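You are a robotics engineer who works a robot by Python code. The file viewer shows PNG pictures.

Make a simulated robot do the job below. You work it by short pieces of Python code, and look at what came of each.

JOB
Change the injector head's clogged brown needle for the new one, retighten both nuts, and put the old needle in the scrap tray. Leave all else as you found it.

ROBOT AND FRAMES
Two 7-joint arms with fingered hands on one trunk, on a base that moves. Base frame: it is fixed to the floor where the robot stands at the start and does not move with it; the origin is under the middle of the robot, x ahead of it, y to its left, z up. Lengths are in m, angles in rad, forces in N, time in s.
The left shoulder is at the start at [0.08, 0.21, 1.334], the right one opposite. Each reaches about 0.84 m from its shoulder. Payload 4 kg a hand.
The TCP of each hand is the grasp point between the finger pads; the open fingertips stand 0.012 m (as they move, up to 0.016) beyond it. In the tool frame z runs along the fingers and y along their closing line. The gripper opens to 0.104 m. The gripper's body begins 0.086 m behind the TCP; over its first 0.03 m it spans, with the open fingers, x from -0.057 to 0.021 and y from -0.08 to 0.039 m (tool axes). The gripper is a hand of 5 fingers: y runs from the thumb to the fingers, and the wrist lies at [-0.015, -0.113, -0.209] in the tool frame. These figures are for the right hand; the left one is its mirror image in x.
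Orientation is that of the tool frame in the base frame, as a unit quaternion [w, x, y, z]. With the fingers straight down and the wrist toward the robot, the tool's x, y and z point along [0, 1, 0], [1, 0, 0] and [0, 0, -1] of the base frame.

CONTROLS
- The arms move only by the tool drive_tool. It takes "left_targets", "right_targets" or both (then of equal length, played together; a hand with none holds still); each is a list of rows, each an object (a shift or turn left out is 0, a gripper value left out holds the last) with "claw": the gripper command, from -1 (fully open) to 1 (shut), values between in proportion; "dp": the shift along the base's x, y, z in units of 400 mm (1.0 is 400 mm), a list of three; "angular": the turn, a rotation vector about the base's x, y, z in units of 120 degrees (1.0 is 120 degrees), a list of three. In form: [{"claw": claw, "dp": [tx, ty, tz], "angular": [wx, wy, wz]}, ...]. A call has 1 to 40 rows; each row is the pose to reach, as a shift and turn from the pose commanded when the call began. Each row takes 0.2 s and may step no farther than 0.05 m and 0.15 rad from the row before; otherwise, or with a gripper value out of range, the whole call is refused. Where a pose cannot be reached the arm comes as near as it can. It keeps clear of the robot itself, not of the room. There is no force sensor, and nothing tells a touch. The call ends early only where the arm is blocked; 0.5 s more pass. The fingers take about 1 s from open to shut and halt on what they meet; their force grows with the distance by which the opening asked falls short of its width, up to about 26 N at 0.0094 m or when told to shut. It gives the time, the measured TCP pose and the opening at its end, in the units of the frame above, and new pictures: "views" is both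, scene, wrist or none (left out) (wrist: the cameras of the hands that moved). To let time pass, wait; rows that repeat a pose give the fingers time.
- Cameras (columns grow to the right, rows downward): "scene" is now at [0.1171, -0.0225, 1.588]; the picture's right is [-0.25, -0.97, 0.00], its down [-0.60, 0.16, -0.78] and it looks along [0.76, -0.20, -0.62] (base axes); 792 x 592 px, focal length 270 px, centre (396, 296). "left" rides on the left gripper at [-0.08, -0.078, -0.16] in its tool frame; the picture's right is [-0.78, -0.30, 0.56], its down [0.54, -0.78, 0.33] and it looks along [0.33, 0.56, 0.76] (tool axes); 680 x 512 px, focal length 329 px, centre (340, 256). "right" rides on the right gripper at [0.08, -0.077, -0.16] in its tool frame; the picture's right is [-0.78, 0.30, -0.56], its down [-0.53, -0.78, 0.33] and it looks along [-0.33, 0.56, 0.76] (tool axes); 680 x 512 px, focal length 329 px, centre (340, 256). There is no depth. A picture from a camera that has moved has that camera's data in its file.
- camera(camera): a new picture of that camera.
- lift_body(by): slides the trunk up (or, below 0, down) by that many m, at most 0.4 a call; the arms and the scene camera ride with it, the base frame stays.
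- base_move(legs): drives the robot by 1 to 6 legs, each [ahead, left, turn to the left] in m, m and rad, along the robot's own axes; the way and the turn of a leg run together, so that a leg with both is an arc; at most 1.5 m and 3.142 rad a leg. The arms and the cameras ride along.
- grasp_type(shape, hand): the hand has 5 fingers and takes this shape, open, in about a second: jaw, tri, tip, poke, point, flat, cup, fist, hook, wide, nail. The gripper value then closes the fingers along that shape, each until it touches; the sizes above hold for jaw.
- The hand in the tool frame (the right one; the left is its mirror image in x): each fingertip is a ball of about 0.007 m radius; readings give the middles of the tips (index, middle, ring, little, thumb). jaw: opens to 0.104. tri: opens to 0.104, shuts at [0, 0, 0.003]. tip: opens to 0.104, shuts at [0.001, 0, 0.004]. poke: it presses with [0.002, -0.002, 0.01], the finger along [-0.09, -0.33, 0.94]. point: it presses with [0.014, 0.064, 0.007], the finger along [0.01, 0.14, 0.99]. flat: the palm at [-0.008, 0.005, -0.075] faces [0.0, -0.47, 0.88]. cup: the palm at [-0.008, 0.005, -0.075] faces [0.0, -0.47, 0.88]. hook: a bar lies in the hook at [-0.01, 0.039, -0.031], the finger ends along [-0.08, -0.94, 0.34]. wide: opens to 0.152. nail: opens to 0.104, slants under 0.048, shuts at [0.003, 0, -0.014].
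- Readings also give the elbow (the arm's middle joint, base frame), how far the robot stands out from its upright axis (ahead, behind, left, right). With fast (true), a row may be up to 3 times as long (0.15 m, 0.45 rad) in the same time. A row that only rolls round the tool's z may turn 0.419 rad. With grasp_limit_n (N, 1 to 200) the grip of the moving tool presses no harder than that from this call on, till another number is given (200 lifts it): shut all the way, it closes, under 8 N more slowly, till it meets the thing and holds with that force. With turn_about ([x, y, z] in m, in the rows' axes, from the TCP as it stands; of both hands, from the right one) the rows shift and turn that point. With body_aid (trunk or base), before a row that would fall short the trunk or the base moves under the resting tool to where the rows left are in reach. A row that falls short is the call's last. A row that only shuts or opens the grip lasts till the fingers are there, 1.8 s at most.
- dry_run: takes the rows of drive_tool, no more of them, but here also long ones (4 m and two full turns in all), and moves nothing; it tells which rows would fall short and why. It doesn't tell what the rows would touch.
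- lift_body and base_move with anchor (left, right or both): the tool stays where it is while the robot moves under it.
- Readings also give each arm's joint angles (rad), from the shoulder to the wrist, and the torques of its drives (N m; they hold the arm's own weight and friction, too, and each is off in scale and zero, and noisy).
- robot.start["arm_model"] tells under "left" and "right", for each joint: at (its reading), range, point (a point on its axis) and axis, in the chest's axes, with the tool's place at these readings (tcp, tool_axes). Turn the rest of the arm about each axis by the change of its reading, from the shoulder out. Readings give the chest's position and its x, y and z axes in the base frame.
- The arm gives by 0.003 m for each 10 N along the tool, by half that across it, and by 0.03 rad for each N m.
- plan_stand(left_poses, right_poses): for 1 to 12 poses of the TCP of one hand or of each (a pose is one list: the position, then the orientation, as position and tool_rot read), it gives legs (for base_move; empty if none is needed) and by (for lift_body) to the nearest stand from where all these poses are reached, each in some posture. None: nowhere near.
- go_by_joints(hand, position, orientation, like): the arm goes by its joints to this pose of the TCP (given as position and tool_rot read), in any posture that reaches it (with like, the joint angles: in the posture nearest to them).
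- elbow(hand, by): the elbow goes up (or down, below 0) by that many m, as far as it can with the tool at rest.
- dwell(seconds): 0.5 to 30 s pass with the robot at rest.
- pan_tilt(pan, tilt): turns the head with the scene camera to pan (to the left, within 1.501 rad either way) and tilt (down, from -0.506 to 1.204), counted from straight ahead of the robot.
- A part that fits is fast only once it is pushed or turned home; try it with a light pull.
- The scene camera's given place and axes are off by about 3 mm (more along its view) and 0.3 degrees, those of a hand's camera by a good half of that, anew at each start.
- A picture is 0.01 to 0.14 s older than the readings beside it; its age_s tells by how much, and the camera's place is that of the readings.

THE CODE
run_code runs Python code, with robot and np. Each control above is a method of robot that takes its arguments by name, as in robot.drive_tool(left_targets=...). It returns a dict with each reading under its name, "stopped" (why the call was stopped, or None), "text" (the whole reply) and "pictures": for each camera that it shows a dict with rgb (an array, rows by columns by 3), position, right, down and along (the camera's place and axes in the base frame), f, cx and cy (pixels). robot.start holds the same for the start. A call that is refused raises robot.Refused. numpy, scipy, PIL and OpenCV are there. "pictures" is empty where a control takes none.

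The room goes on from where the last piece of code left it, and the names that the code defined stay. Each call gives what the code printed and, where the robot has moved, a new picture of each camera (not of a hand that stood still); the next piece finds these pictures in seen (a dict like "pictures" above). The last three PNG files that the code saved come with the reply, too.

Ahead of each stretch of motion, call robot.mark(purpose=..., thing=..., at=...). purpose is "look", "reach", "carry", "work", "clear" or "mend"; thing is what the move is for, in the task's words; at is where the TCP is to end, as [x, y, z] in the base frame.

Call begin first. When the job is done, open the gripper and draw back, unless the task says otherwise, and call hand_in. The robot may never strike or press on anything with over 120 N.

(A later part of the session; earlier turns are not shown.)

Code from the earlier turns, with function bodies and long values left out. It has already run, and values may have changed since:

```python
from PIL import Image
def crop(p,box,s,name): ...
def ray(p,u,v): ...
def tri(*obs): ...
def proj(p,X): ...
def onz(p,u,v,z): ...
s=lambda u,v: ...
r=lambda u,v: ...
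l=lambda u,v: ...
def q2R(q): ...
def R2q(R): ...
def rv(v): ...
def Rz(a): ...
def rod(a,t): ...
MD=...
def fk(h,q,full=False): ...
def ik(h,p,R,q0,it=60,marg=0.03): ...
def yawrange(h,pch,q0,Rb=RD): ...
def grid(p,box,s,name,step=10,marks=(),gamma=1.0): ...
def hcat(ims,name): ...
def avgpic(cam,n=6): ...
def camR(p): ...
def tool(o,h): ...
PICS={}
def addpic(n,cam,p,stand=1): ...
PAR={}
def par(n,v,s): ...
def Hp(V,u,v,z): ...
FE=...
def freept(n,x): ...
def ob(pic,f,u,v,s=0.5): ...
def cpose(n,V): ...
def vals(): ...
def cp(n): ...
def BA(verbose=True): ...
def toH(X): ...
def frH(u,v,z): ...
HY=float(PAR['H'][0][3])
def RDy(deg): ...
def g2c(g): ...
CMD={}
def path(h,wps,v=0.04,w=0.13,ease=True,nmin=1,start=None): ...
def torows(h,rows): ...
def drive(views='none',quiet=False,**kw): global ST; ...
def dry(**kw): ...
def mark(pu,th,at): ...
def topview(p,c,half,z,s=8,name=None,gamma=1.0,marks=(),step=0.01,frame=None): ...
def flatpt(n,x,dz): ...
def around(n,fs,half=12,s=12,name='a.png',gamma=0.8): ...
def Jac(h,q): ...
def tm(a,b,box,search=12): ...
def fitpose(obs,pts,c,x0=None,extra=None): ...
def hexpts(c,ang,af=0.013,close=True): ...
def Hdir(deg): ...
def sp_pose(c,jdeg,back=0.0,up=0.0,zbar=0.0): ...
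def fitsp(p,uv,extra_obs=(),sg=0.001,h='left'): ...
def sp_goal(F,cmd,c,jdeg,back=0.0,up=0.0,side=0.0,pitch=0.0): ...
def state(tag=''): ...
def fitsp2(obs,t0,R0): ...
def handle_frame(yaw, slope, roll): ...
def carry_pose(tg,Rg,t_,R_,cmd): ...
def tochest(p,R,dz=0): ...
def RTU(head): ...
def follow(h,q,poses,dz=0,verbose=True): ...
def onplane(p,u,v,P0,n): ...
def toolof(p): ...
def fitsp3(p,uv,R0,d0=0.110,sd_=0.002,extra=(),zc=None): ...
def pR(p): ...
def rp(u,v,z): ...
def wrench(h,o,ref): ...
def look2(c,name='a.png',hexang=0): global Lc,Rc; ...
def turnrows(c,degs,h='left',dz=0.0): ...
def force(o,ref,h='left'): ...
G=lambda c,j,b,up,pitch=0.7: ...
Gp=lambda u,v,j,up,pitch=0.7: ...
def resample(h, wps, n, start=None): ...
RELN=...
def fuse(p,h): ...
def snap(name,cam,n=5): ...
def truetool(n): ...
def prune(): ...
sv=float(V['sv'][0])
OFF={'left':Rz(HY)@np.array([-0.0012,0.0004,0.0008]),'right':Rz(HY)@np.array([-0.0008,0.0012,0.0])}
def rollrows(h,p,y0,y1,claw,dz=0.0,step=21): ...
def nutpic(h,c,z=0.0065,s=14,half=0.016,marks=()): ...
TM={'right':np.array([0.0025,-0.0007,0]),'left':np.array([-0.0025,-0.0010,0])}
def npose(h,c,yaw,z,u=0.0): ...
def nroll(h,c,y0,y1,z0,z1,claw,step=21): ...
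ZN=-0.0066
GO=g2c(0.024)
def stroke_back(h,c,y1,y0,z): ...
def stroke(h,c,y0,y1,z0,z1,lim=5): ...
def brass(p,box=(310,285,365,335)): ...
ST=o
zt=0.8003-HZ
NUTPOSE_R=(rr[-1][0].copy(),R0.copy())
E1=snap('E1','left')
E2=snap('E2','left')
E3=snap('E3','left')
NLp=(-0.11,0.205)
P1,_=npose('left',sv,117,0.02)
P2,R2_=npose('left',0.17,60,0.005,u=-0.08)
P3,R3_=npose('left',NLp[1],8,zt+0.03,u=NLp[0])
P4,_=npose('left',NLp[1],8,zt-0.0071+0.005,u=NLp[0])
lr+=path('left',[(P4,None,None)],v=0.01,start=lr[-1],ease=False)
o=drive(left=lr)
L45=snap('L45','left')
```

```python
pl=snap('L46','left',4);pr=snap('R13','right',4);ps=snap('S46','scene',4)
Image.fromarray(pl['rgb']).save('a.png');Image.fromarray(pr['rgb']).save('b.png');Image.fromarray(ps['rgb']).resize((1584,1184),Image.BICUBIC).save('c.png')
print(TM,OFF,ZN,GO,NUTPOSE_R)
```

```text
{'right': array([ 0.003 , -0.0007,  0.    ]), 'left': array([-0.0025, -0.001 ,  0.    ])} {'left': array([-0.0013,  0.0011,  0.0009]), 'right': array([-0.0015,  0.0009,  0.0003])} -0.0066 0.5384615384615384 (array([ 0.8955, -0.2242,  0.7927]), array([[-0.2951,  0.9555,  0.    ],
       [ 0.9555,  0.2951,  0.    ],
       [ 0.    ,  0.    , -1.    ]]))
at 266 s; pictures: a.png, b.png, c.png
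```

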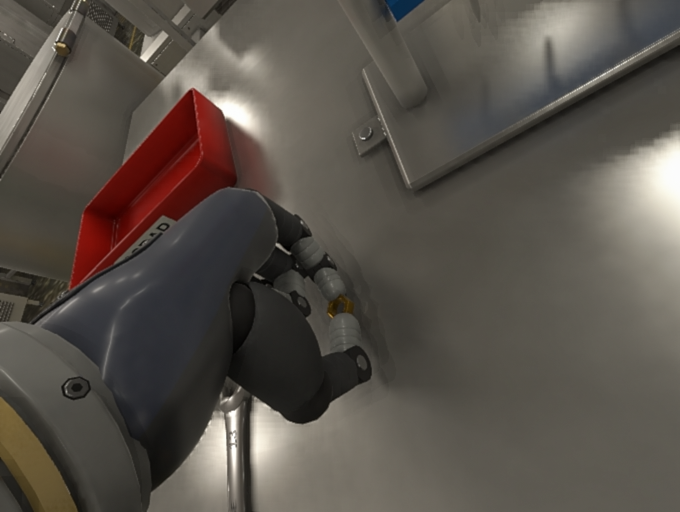

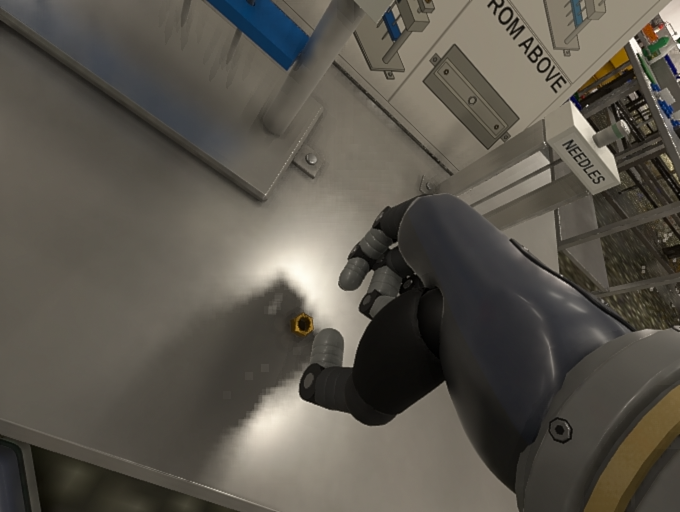

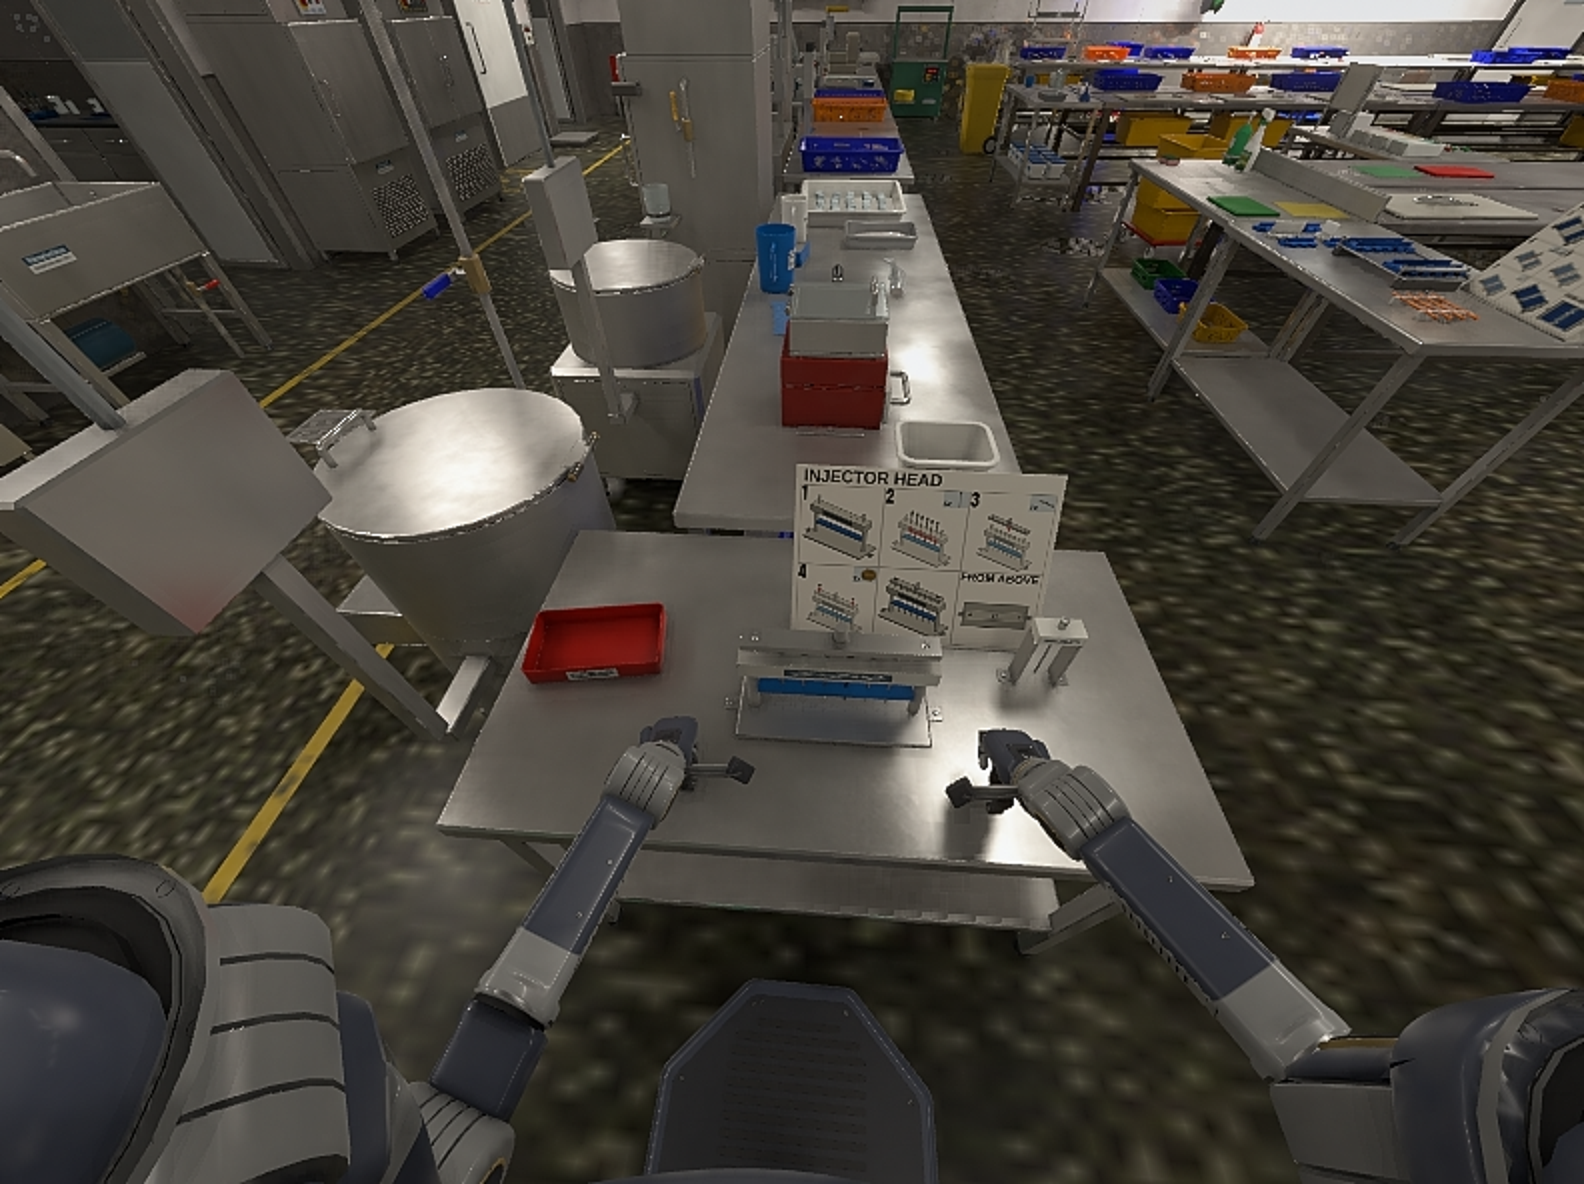

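```python
P,R,c=CMD['left'];Pn=P.copy();Pn[2]=0.7921
mark('carry','left nut',Pn)
o=drive(left=[((P+Pn)/2-[0,0,0.001],R,1.0),(Pn,R,1.0)])
print(o['left_fingertips'],o['left_joint torques'])
pl=snap('L47','left',4)
a=grid(PICS['L46'][1],(300,270,380,350),8,None);b=grid(pl,(300,270,380,350),8,None)
hcat([a,b],'a.png')
print(tm(PICS['L46'][1],pl,(328,296,352,318),6))
```

```text
left t 266.9 H [-0.1095  0.2073 -0.1878] err mm [-1.   1.1  1.7] rot mrad [0. 0. 0.] gap 0.0078 q [-0.9  -0.14  0.65  1.5  -0.23 -0.8   0.54]
[[-0.0035, 0.0089, -0.0139], [0.0085, -0.0025, -0.0578], [0.0258, -0.0046, -0.0634], [0.0371, -0.0065, -0.0684], [-0.0008, -0.0146, -0.0149]] [-0.32, 2.36, 0.92, 5.86, -0.36, 0.52, 0.02]
(array([-1.09,  1.25]), 0.86)
at 267 s; pictures: scene, left, a.png
```

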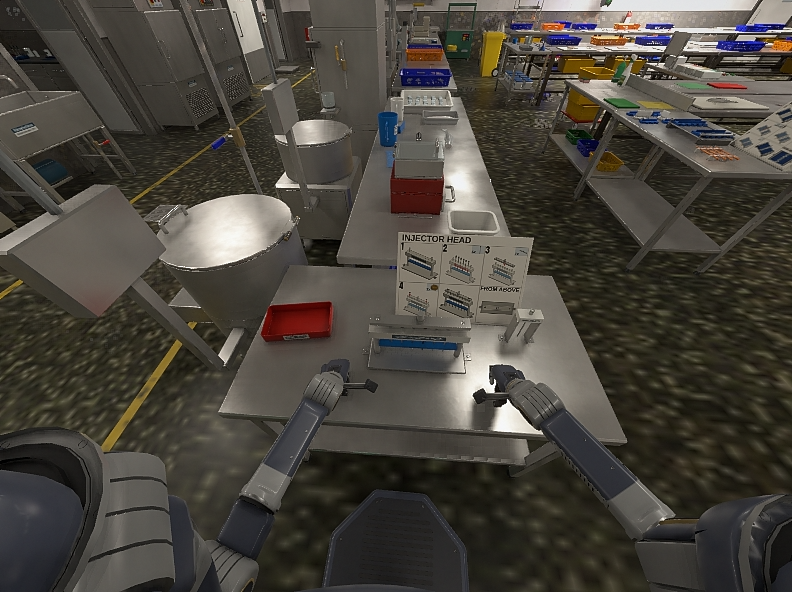

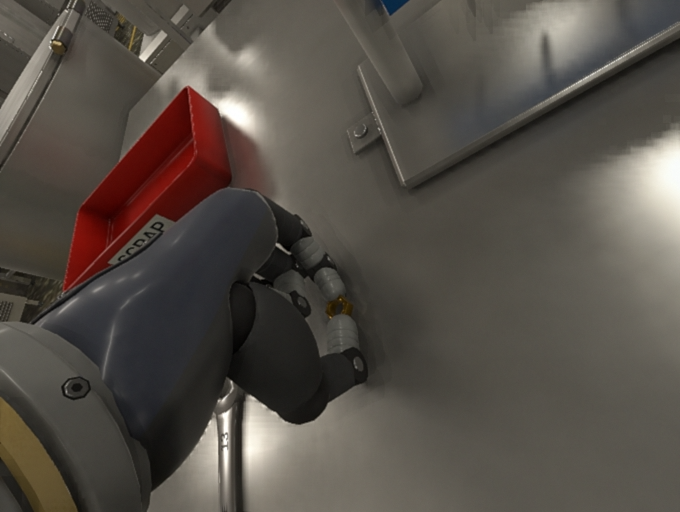

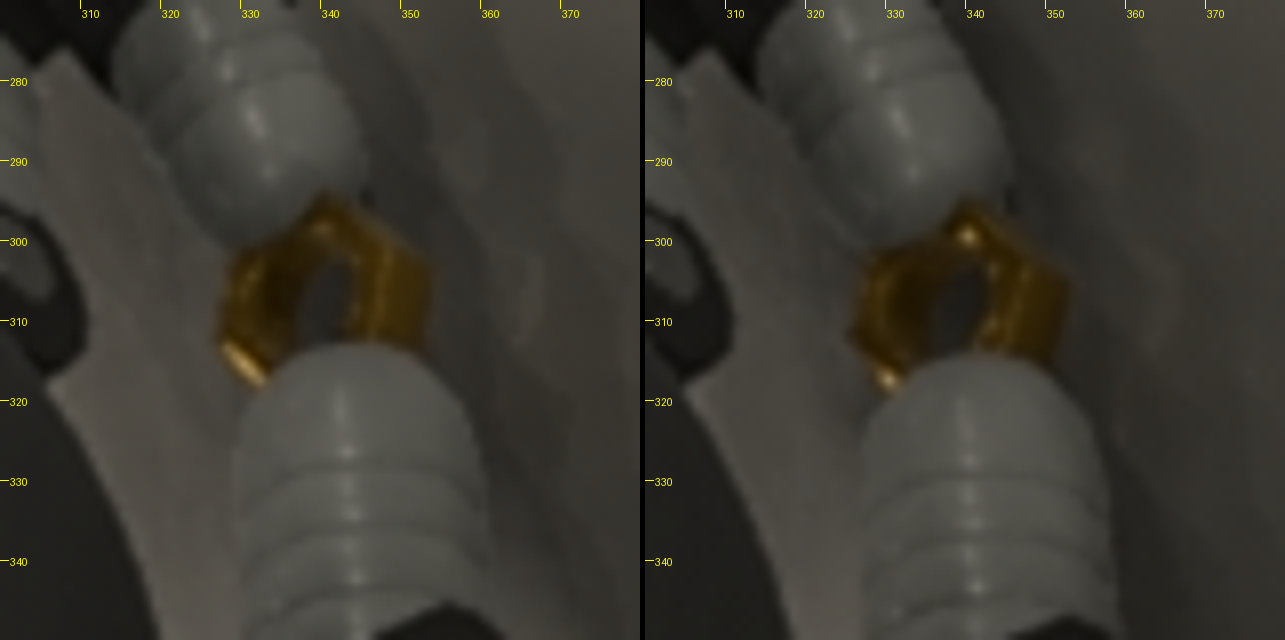

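```python
P,R,c=CMD['left'];NUTPOSE_L=(P.copy(),R.copy())
mark('clear','left nut',P+[0,0,0.037])
o=drive(left=[(P,R,g2c(0.013)),(P,R,g2c(0.019)),(P,R,g2c(0.026)),(P+[0,0,0.003],R,g2c(0.026)),(P+[0,0,0.018],R,g2c(0.026)),(P+[0,0,0.037],R,g2c(0.026))])
pl=snap('L48','left',4)
grid(pl,(300,270,420,370),8,'a.png')
print(list(PAR.keys()))
print(list(FE.keys()))
print([k for k in PICS])
```

```text
left t 269.3 H [-0.1112  0.2072 -0.1512] err mm [-2.7  1.   1.3] rot mrad [0. 0. 0.] gap 0.0269 q [-0.89 -0.16  0.64  1.63 -0.2  -0.91  0.5 ]
['c_scene', 'c_left', 'c_right', 'stand0', 'H', 'sv', 'sz', 'kz', 'bl', 'bw', 'bt', 'ml', 'mw', 'mz', 'mz2', 'pl', 'pw', 'pz', 'tv', 'tz', 'nv', 'nz1', 'nz2', 'p_newtop', 'p_newtip', 'n_S0', 'n_R0', 'n_L0', 'n_S1', 'n_S2', 'n_R2', 'n_L2', 'tabz', 'p_tFL', 'p_tBL', 'p_lab1', 'p_lab2', 'p_lab3', 'p_lab4', 'p_spT1', 'p_spT2', 'p_spRing', 'n_L3', 'n_S3', 'p_sp13', 'p_spI1', 'p_spI2', 'n_L4', 'n_L7', 'n_L16', 'n_L17', 'n_L19', 'n_L20', 'n_L36', 'n_R5', 'n_L37', 'n_R7', 'n_L42']
['nutL', 'nutR', 'knob', 'tabL', 'tabR', 'br1', 'br2', 'barTFL', 'barBFL', 'manTFL', 'manBFL', 'plTFL', 'barTFR', 'barBFR', 'manTFR', 'manBFR', 'plTFR', 'barTBL', 'barBBL', 'manTBL', 'manBBL', 'plTBL', 'barTBR', 'barBBR', 'manTBR', 'manBBR', 'plTBR', 'newtop', 'newtip', 'tFL', 'tBL', 'lab1', 'lab2', 'lab3', 'lab4', 'spT1', 'spT2', 'spRing', 'sp13', 'spI1', 'spI2']
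['S0', 'R0', 'L0', 'S1', 'S2', 'R2', 'L2', 'L3', 'S3', 'L4', 'L7', 'L16', 'L17', 'L19', 'L20', 'L36', 'R5', 'L37', 'R7', 'L42', 'R8', 'R9', 'N1', 'N2', 'Nn', 'E1', 'E2', 'E3', 'R10', 'L43', 'R11', 'L44', 'R12', 'EL0', 'NL1', 'L45', 'L46', 'R13', 'S46', 'L47', 'L48']
at 269 s; pictures: scene, left, a.png
```

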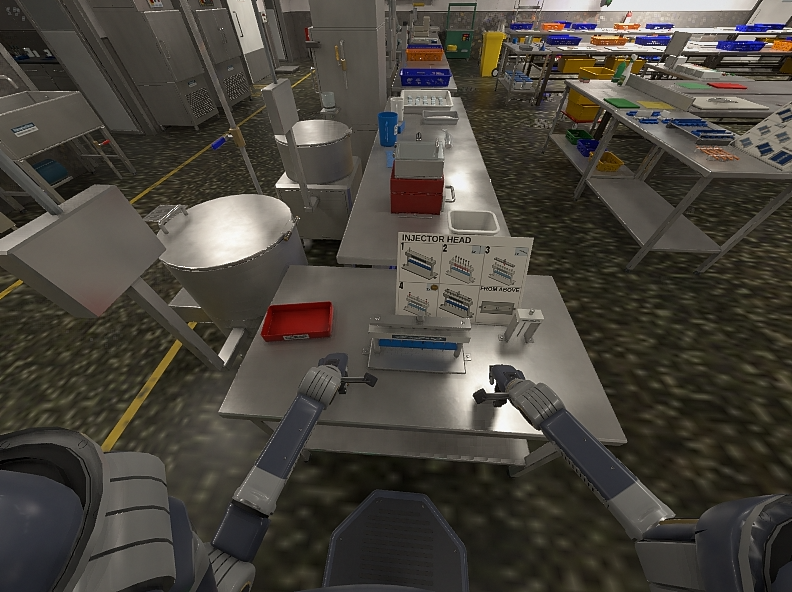

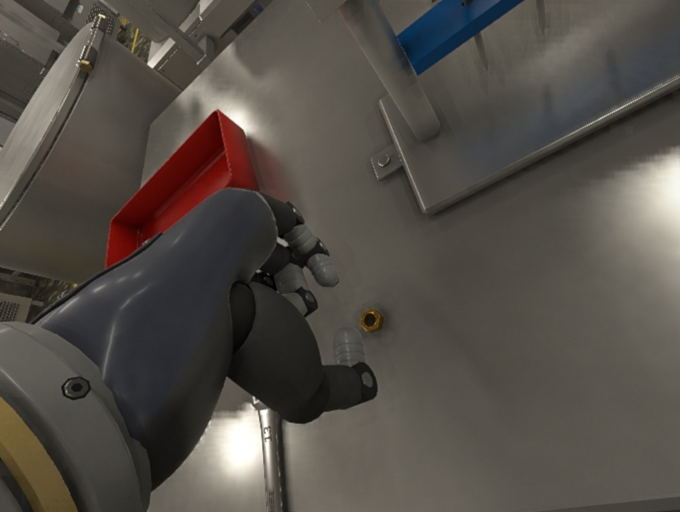

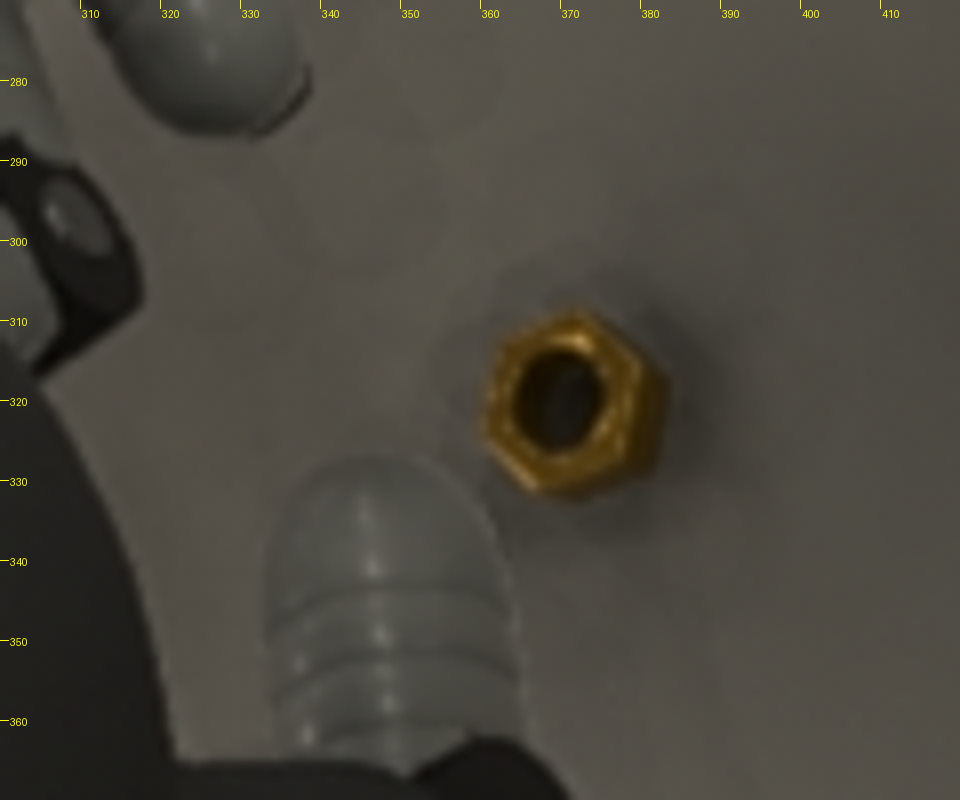

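```python
Image.fromarray(PICS['R5'][1]['rgb']).resize((1360,1024),Image.BICUBIC).save('a.png')
Image.fromarray(PICS['R2'][1]['rgb']).resize((1360,1024),Image.BICUBIC).save('b.png')
Image.fromarray(PICS['L2'][1]['rgb']).resize((1360,1024),Image.BICUBIC).save('c.png')
V=vals()
for k in V:
    if not k.startswith('n_'): print(k,np.round(V[k],4))
for n in ['R2','L2','R5','L3','L4','R10','L45']:
    t,R=truetool(n);print(n,toH(t),(Rz(-HY)@R).round(2).tolist())
```

```text
c_scene [ 0.0013 -0.0002  0.0035  0.0074  0.0009  0.0036]
c_left [-0.0009  0.0019  0.0005 -0.0015  0.0031  0.0012]
c_right [ 0.0018  0.     -0.0012 -0.0022  0.0007 -0.0028]
stand0 [0.0002 0.0007 0.0004]
H [0.9454 0.0153 0.9816 0.2984]
sv [0.1148]
sz [0.0072]
kz [0.0307]
bl [0.1344]
bw [0.0157]
bt [0.0107]
ml [0.1398]
mw [0.0252]
mz [-0.0323]
mz2 [-0.0599]
pl [0.1478]
pw [0.0573]
pz [-0.1754]
tv [0.162]
tz [-0.1754]
nv [-0.0163]
nz1 [-0.1111]
nz2 [-0.1535]
p_newtop [ 1.1178 -0.276   0.9535]
p_newtip [ 1.1176 -0.2769  0.8144]
tabz [0.8037]
p_tFL [0.58   0.4704]
p_tBL [1.157  0.6484]
p_lab1 [0.8383 0.4377 0.8315]
p_lab2 [0.8707 0.364  0.8336]
p_lab3 [0.8368 0.4367 0.8097]
p_lab4 [0.8703 0.3636 0.8116]
p_spT1 [0.7208 0.3167 0.8054]
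p_spT2 [0.7094 0.3071 0.8062]
p_spRing [0.6467 0.4555 0.8102]
p_sp13 [0.6908 0.348  0.8076]
p_spI1 [0.7114 0.3268 0.8066]
p_spI2 [0.7012 0.3185 0.8054]
R2 [-0.0555 -0.191   0.1635] [[0.01, 1.0, -0.0], [1.0, -0.01, 0.0], [0.0, -0.0, -1.0]]
L2 [-0.1167  0.2134  0.1306] [[0.01, 1.0, -0.0], [1.0, -0.01, 0.0], [0.0, -0.0, -1.0]]
R5 [-0.031  -0.1582  0.1488] [[-0.34, 0.94, 0.0], [0.94, 0.34, 0.0], [-0.0, 0.0, -1.0]]
L3 [-0.1508  0.4496 -0.0948] [[-0.14, 0.99, 0.0], [0.99, 0.14, -0.0], [-0.0, 0.0, -1.0]]
L4 [-0.1533  0.4452 -0.149 ] [[-0.12, 0.99, -0.0], [0.99, 0.12, -0.0], [-0.0, -0.0, -1.0]]
R10 [-0.121  -0.2125 -0.1828] [[-0.0, 1.0, -0.0], [1.0, 0.0, -0.0], [-0.0, -0.0, -1.0]]
L45 [-0.1104  0.2091 -0.1828] [[-0.14, 0.99, -0.0], [0.99, 0.14, -0.0], [-0.0, -0.0, -1.0]]
at 269 s; pictures: a.png, b.png, c.png
```

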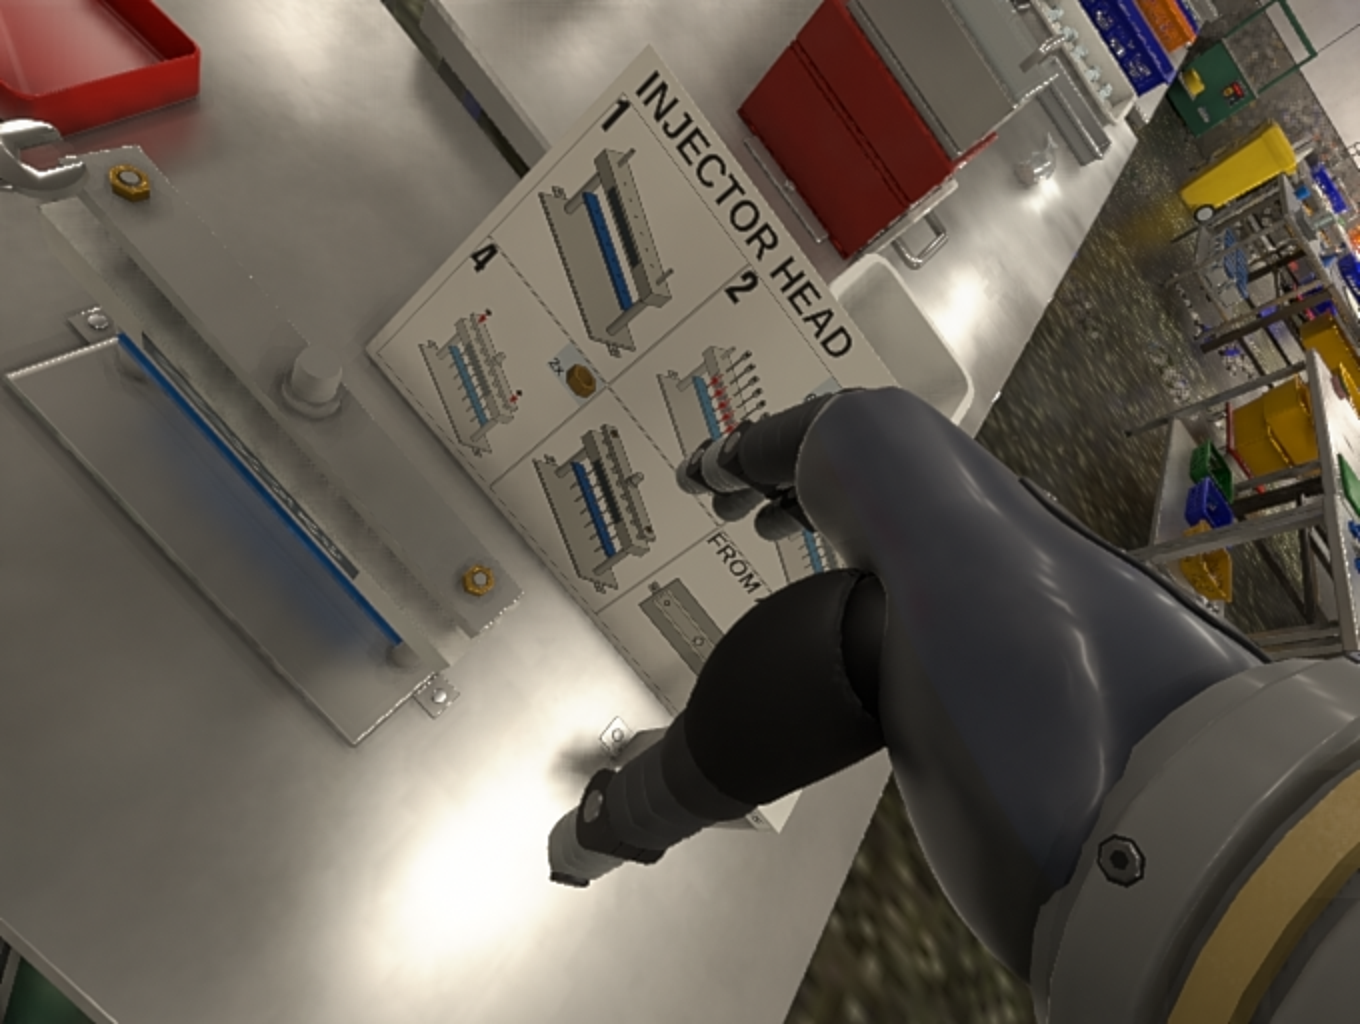

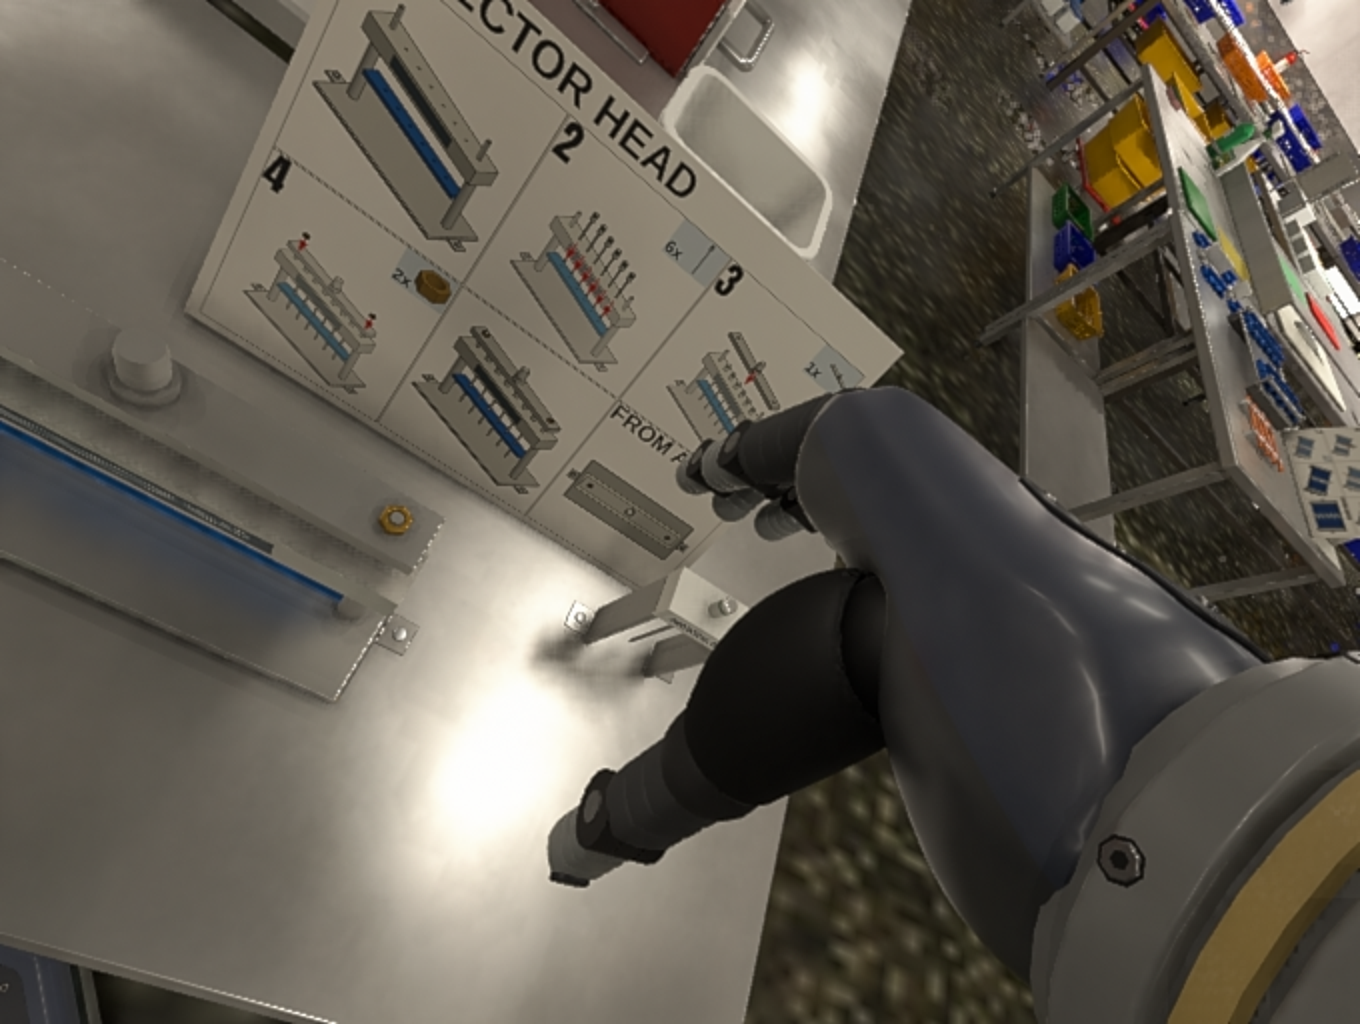

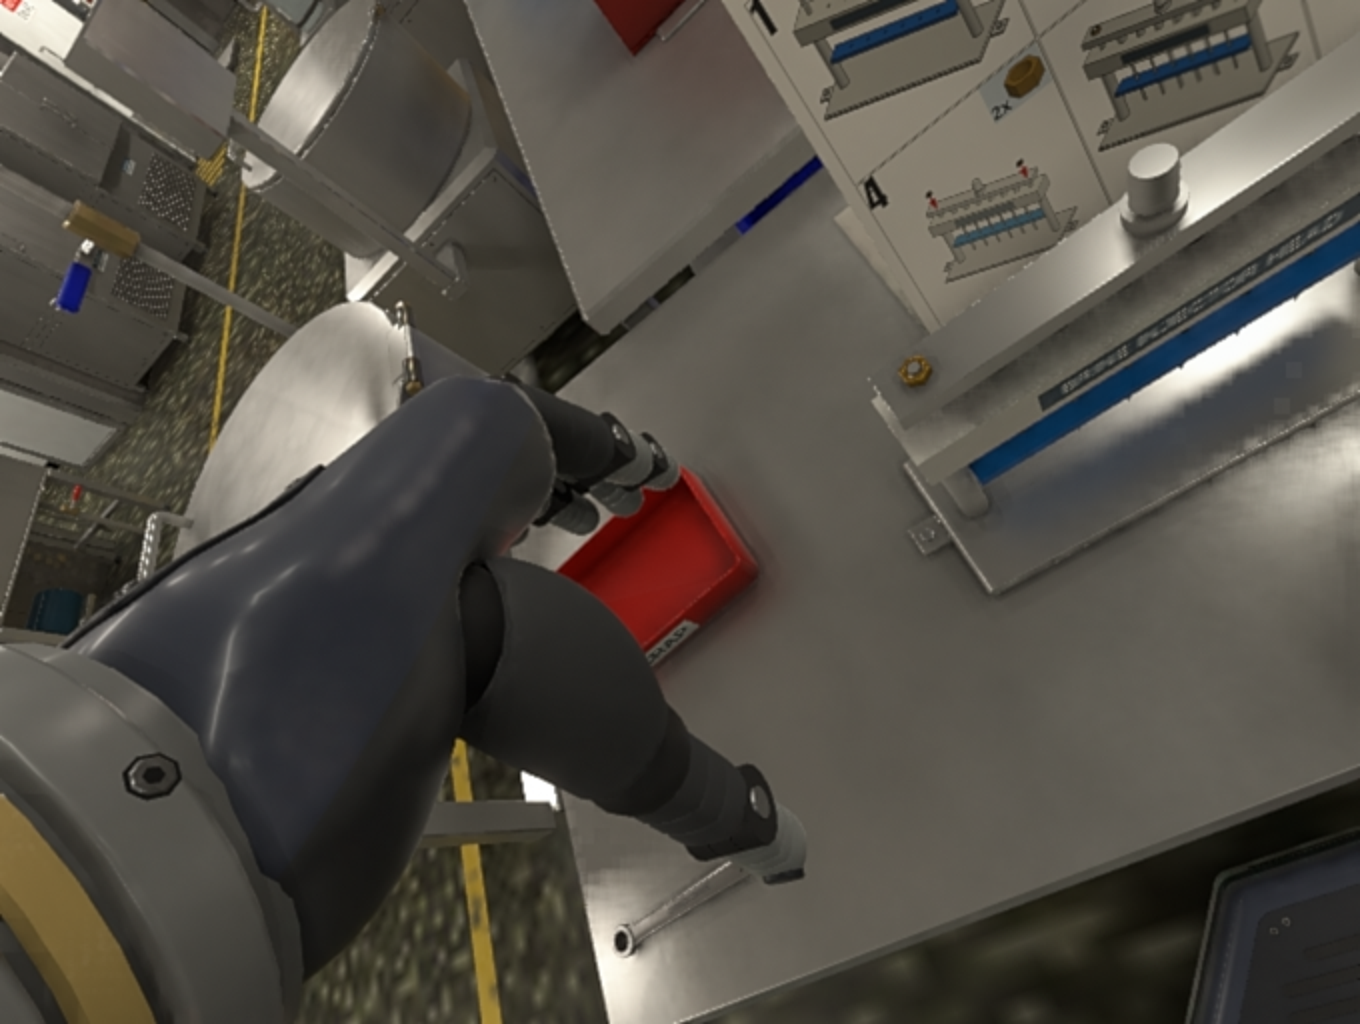

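```python
def vcam(h,P,R):
    V=vals();c=V['c_'+h];Rc=R@RELN[h][1];t=P+R@RELN[h][0];t=t+Rc@c[:3];Rc=Rc@rv(c[3:])
    return dict(position=t,right=Rc[:,0],down=Rc[:,1],along=Rc[:,2],R=Rc,f=329,cx=340,cy=256)
print(PICS['R5'][1]['f'],PICS['R5'][1]['cx'],PICS['R5'][1]['cy'])
for yaw in (0,15,25,30,35,45):
    c=vcam('right',frH(0,0,0.0205),RDy(yaw))
    print(yaw,toH(c['position']),[proj(c,frH(0,v,0)).round(0) for v in (0.1148,-0.1148)])
for yaw in (0,-20,-30):
  for P in [(-0.03,0.22,0.12),(-0.03,0.19,0.14)]:
    c=vcam('left',frH(*P),RDy(yaw))
    print(yaw,P,toH(c['position']),[proj(c,frH(0,v,0)).round(0) for v in (0.1148,0,-0.1148)])
rr=path('right',[(frH(-0.115,-0.205,-0.05),RDy(4),g2c(0.08)),(frH(-0.085,-0.16,0.05),RDy(13),g2c(0.06)),(frH(-0.03,-0.055,0.08),RDy(25),g2c(0.05)),(frH(0,0,0.062)-OFF['right'],RDy(30),g2c(0.046))])
rl=resample('left',[(frH(-0.105,0.215,-0.03),RDy(0),None),(frH(-0.07,0.22,0.08),RDy(-12),None),(frH(-0.03,0.22,0.12),RDy(-20),None)],len(rr))
print(len(rr),len(rl))
dry(left=rl,right=rr)
```

```text
329.2 340.0 256.0
0 [-0.0776  0.079   0.1823] [array([134., 218.]), array([435., 394.])]
15 [-0.0954  0.0562  0.1823] [array([174., 185.]), array([425., 435.])]
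25 [-0.1037  0.0388  0.1823] [array([203., 171.]), array([414., 462.])]
30 [-0.1067  0.0296  0.1823] [array([217., 167.]), array([406., 476.])]
35 [-0.1089  0.0202  0.1823] [array([231., 164.]), array([398., 488.])]
45 [-0.1107  0.0009  0.1823] [array([258., 162.]), array([376., 513.])]
0 (-0.03, 0.22, 0.12) [-0.1082  0.1417  0.2793] [array([519., 248.]), array([679., 158.]), array([904.,  30.])]
0 (-0.03, 0.19, 0.14) [-0.1082  0.1117  0.2993] [array([489., 275.]), array([629., 197.]), array([819.,  92.])]
-20 (-0.03, 0.22, 0.12) [-0.1303  0.1732  0.2793] [array([477., 229.]), array([571., 122.]), array([675.,   3.])]
-20 (-0.03, 0.19, 0.14) [-0.1303  0.1432  0.2993] [array([461., 262.]), array([547., 163.]), array([643.,  55.])]
-30 (-0.03, 0.22, 0.12) [-0.1369  0.1913  0.2793] [array([457., 225.]), array([523., 117.]), array([590.,   9.])]
-30 (-0.03, 0.19, 0.14) [-0.1369  0.1613  0.2993] [array([446., 260.]), array([509., 158.]), array([573.,  55.])]
12 12
every row is in reach
left fingertips at the last pose, as now bent (base frame): [[0.871, 0.214, 1.116], [0.847, 0.225, 1.149], [0.845, 0.242, 1.158], [0.845, 0.253, 1.164], [0.83, 0.216, 1.117]]
right fingertips at the last pose, as now bent (base frame): [[0.957, 0.032, 1.058], [0.949, 0.007, 1.091], [0.959, -0.007, 1.1], [0.966, -0.015, 1.106], [0.929, 0.002, 1.059]]
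at 269 s; pictures: scene
```

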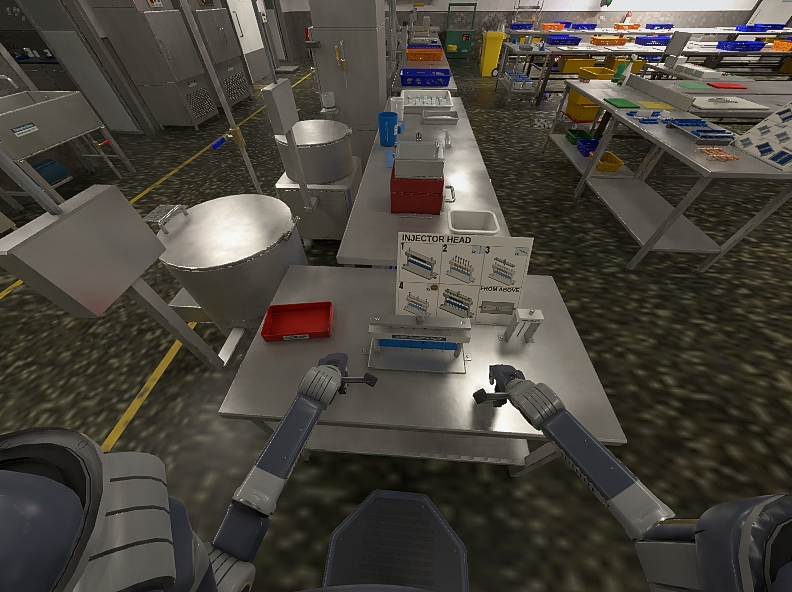

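```python
mark('reach','clamp bar',frH(0,0,0.0205))
ST=robot.grasp_type(shape='tri',hand='right');CMD['right'][2]=-1.0
print(ST['right_fingertips'])
rr=path('right',[(frH(-0.115,-0.205,-0.05),RDy(4),g2c(0.08)),(frH(-0.085,-0.16,0.05),RDy(13),g2c(0.06)),(frH(-0.03,-0.055,0.08),RDy(25),g2c(0.05)),(frH(0,0,0.062)-OFF['right'],RDy(30),g2c(0.044))])
rl=resample('left',[(frH(-0.105,0.215,-0.03),RDy(0),None),(frH(-0.07,0.22,0.08),RDy(-12),None),(frH(-0.03,0.22,0.12),RDy(-20),None)],len(rr))
o=drive(left=rl,right=rr)
print(o['right_fingertips'])
pr=snap('R14','right',4);pl=snap('L49','left',4)
around('R14',['knob','nutL','nutR'],half=30,s=7,name='a.png')
```

```text
[[0.0082, 0.0565, 0.0048], [-0.0096, 0.0546, 0.005], [-0.0244, -0.007, -0.0558], [-0.0364, -0.0078, -0.0621], [0.001, -0.0584, 0.0019]]
left t 273.3 H [-0.033   0.2199  0.1197] err mm [-3.  -0.1 -0.3] rot mrad [-4.  3. -1.] gap 0.0269 q [-0.45  0.72  0.73  1.83 -0.1  -1.84 -0.67]
right t 273.3 H [-0.0007  0.0009  0.0616] err mm [-1.9  2.2 -0.1] rot mrad [-1. -4.  2.] gap 0.0437 q [ 0.48  1.1  -1.37  1.54  0.8  -1.14  0.48]
[[0.0099, 0.0292, 0.0038], [-0.0092, 0.0293, 0.0033], [-0.0248, -0.0074, -0.0547], [-0.0364, -0.0078, -0.0621], [0.0004, -0.03, 0.0028]]
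knob [306.5 325.8]
nutL [205.9 192.9]
nutR [374.1 468.1]
at 273 s; pictures: scene, right, left, a.png
```

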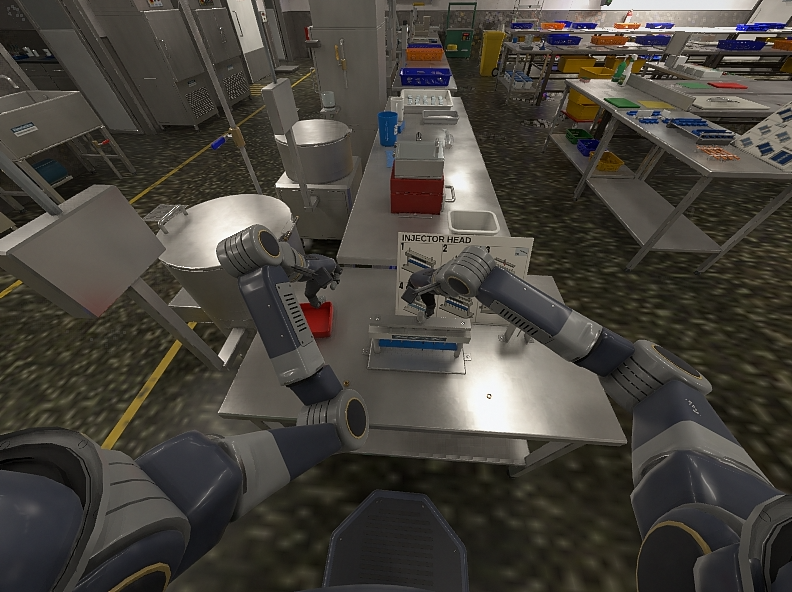

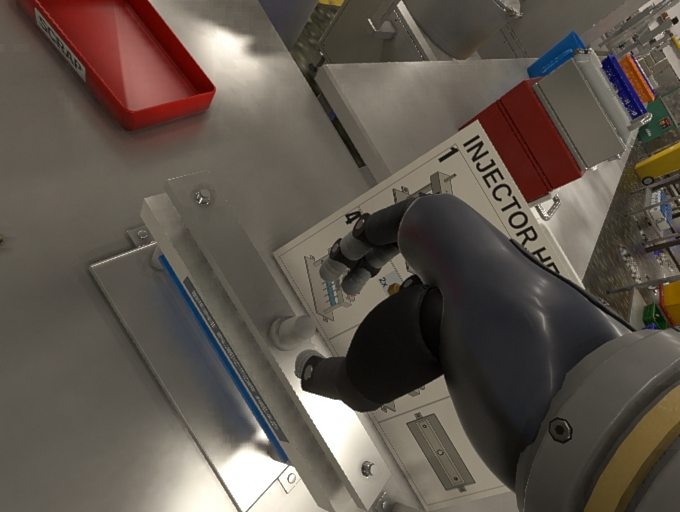

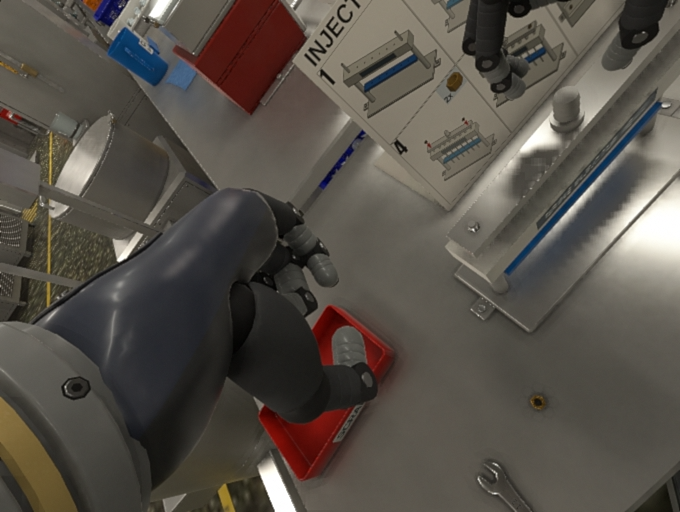

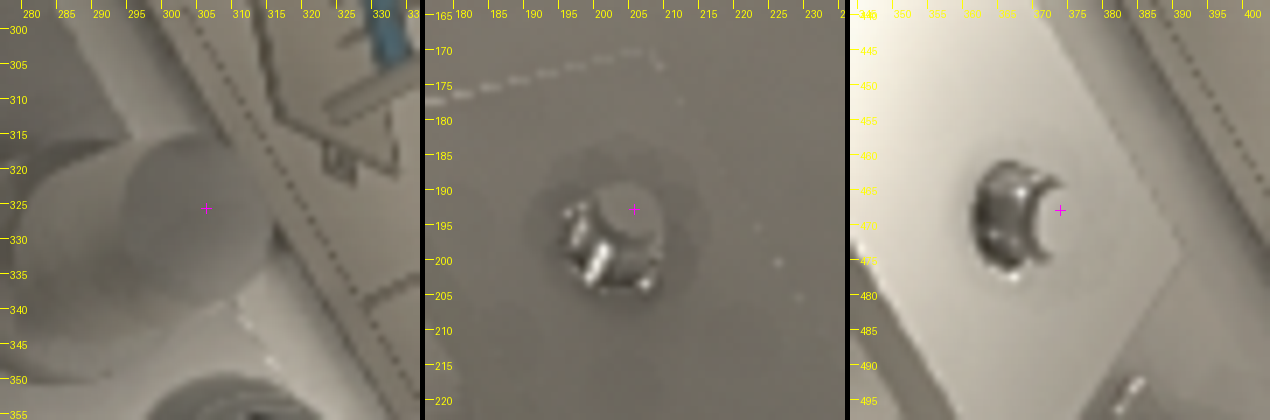

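```python
p=cp('R14');t,R=truetool('R14')
print('true tool',toH(t),'cmd',toH(CMD['right'][0]))
for px,z in [((305.3,326.3),0.0307),((205.1,193.2),0.0072),((374.5,469.0),0.0072)]:
    X=onz(p,*px,frH(0,0,z)[2]);print(toH(X),R.T@(X-t))
print('elbows',toH(np.array(ST['left_elbow'])),toH(np.array(ST['right_elbow'])))
print(MD['left']['rng'].round(2).tolist(),MD['right']['rng'].round(2).tolist())
follow('left',np.array(ST['left_joint angles']),[(frH(0,-0.016,0.03),RDy(-20)),(frH(0,-0.016,-0.015),RDy(-20)),(frH(0,-0.016,0.15),RDy(-20))]);
follow('right',np.array(ST['right_joint angles']),[(frH(0,0,0.02),RDy(30)),(frH(-0.13,0,0.04),RDy(30)),(frH(-0.13,0,-0.15),RDy(30))]);
```

```text
true tool [-0.0008  0.001   0.0609] cmd [ 0.0012 -0.0013  0.0617]
[-0.001   0.0002  0.0307] [-0.0005 -0.0007  0.0302]
[-0.0006  0.1148  0.0072] [0.0985 0.0572 0.0536]
[-0.0001 -0.1155  0.0072] [-0.1008 -0.0582  0.0539]
elbows [-0.3075  0.1459  0.121 ] [-0.2467 -0.3166  0.2133]
[[-1.87, 1.87], [-1.15, 2.16], [-2.57, 2.57], [0.03, 2.57], [-2.86, 2.86], [-2.01, 2.01], [-3.0, 3.0]] [[-1.87, 1.87], [-1.15, 2.16], [-2.57, 2.57], [0.03, 2.57], [-2.86, 2.86], [-2.01, 2.01], [-3.0, 3.0]]
[-0.    -0.016  0.03 ] [-0.89  0.69  0.62  1.39 -0.34 -1.31 -0.1 ] 0.0 elbow [ 0.18  0.07 -0.24]
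[-0.    -0.016 -0.015] [-0.9   0.62  0.63  1.32 -0.31 -1.19 -0.08] 0.0 elbow [ 0.17  0.08 -0.25]
[-0.    -0.016  0.15 ] [-0.85  0.93  0.54  1.46 -0.44 -1.6  -0.16] 0.0001 elbow [ 0.22  0.03 -0.19]
[0.   0.   0.02] [ 0.48  1.03 -1.42  1.48  0.75 -1.06  0.46] 0.0 elbow [ 0.29 -0.35 -0.16]
[-0.13 -0.    0.04] [ 0.69  0.9  -1.59  1.99  0.53 -1.3   0.7 ] 0.0001 elbow [ 0.25 -0.38 -0.18]
[-0.13 -0.   -0.15] [ 0.84  0.61 -1.94  1.54  0.19 -0.79  0.68] 0.0 elbow [ 0.18 -0.36 -0.24]
at 273 s; pictures: none, as the robot has not moved
```

```python
P,R,c=CMD['right'];Pk=P+R@np.array([-0.0008,-0.0010,0]);Pk[2]=frH(0,0,0.0212)[2]
o=drive(right=path('right',[(Pk,R,g2c(0.034))],v=0.022))
print(o['right_fingertips'])
pr0=snap('R15','right',3);TQ0=np.array(o['right_joint torques'])
o=drive(right=[(Pk,R,1.0)],grasp_limit_n=200)
print(o['right_fingertips'],o['right_joint torques'],force(o,TQ0,'right'))
pr=snap('R16','right',6);pl=snap('L50','left',6)
KNOBPOSE=(Pk.copy(),R.copy())
grid(pr,(270,240,400,370),7,'a.png');grid(pl,(510,50,630,170),7,'b.png')
```

```text
right t 274.4 H [-0.0013  0.0006  0.0217] err mm [-2.1  3.1  0.5] rot mrad [-1. -4.  2.] gap 0.0346 q [ 0.49  1.03 -1.43  1.5   0.74 -1.06  0.47]
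[[0.0084, 0.023, 0.0041], [-0.0096, 0.0238, 0.0047], [-0.0252, -0.007, -0.056], [-0.037, -0.008, -0.0621], [-0.0001, -0.0234, 0.003]]
right t 276.3 H [-0.0009 -0.0003  0.0217] err mm [-1.6  2.2  0.5] rot mrad [-1. -4.  2.] gap 0.01 q [ 0.49  1.03 -1.43  1.5   0.74 -1.06  0.47]
[[0.0081, 0.0109, 0.0042], [-0.0109, 0.0102, 0.0027], [-0.0249, -0.0071, -0.0601], [-0.0363, -0.0072, -0.0657], [-0.0004, -0.0128, 0.0019]] [0.19, 9.53, 4.85, 2.05, -0.3, 1.14, -0.12] [0.9 0.1 0.7]
at 276 s; pictures: scene, right, a.png, b.png
```

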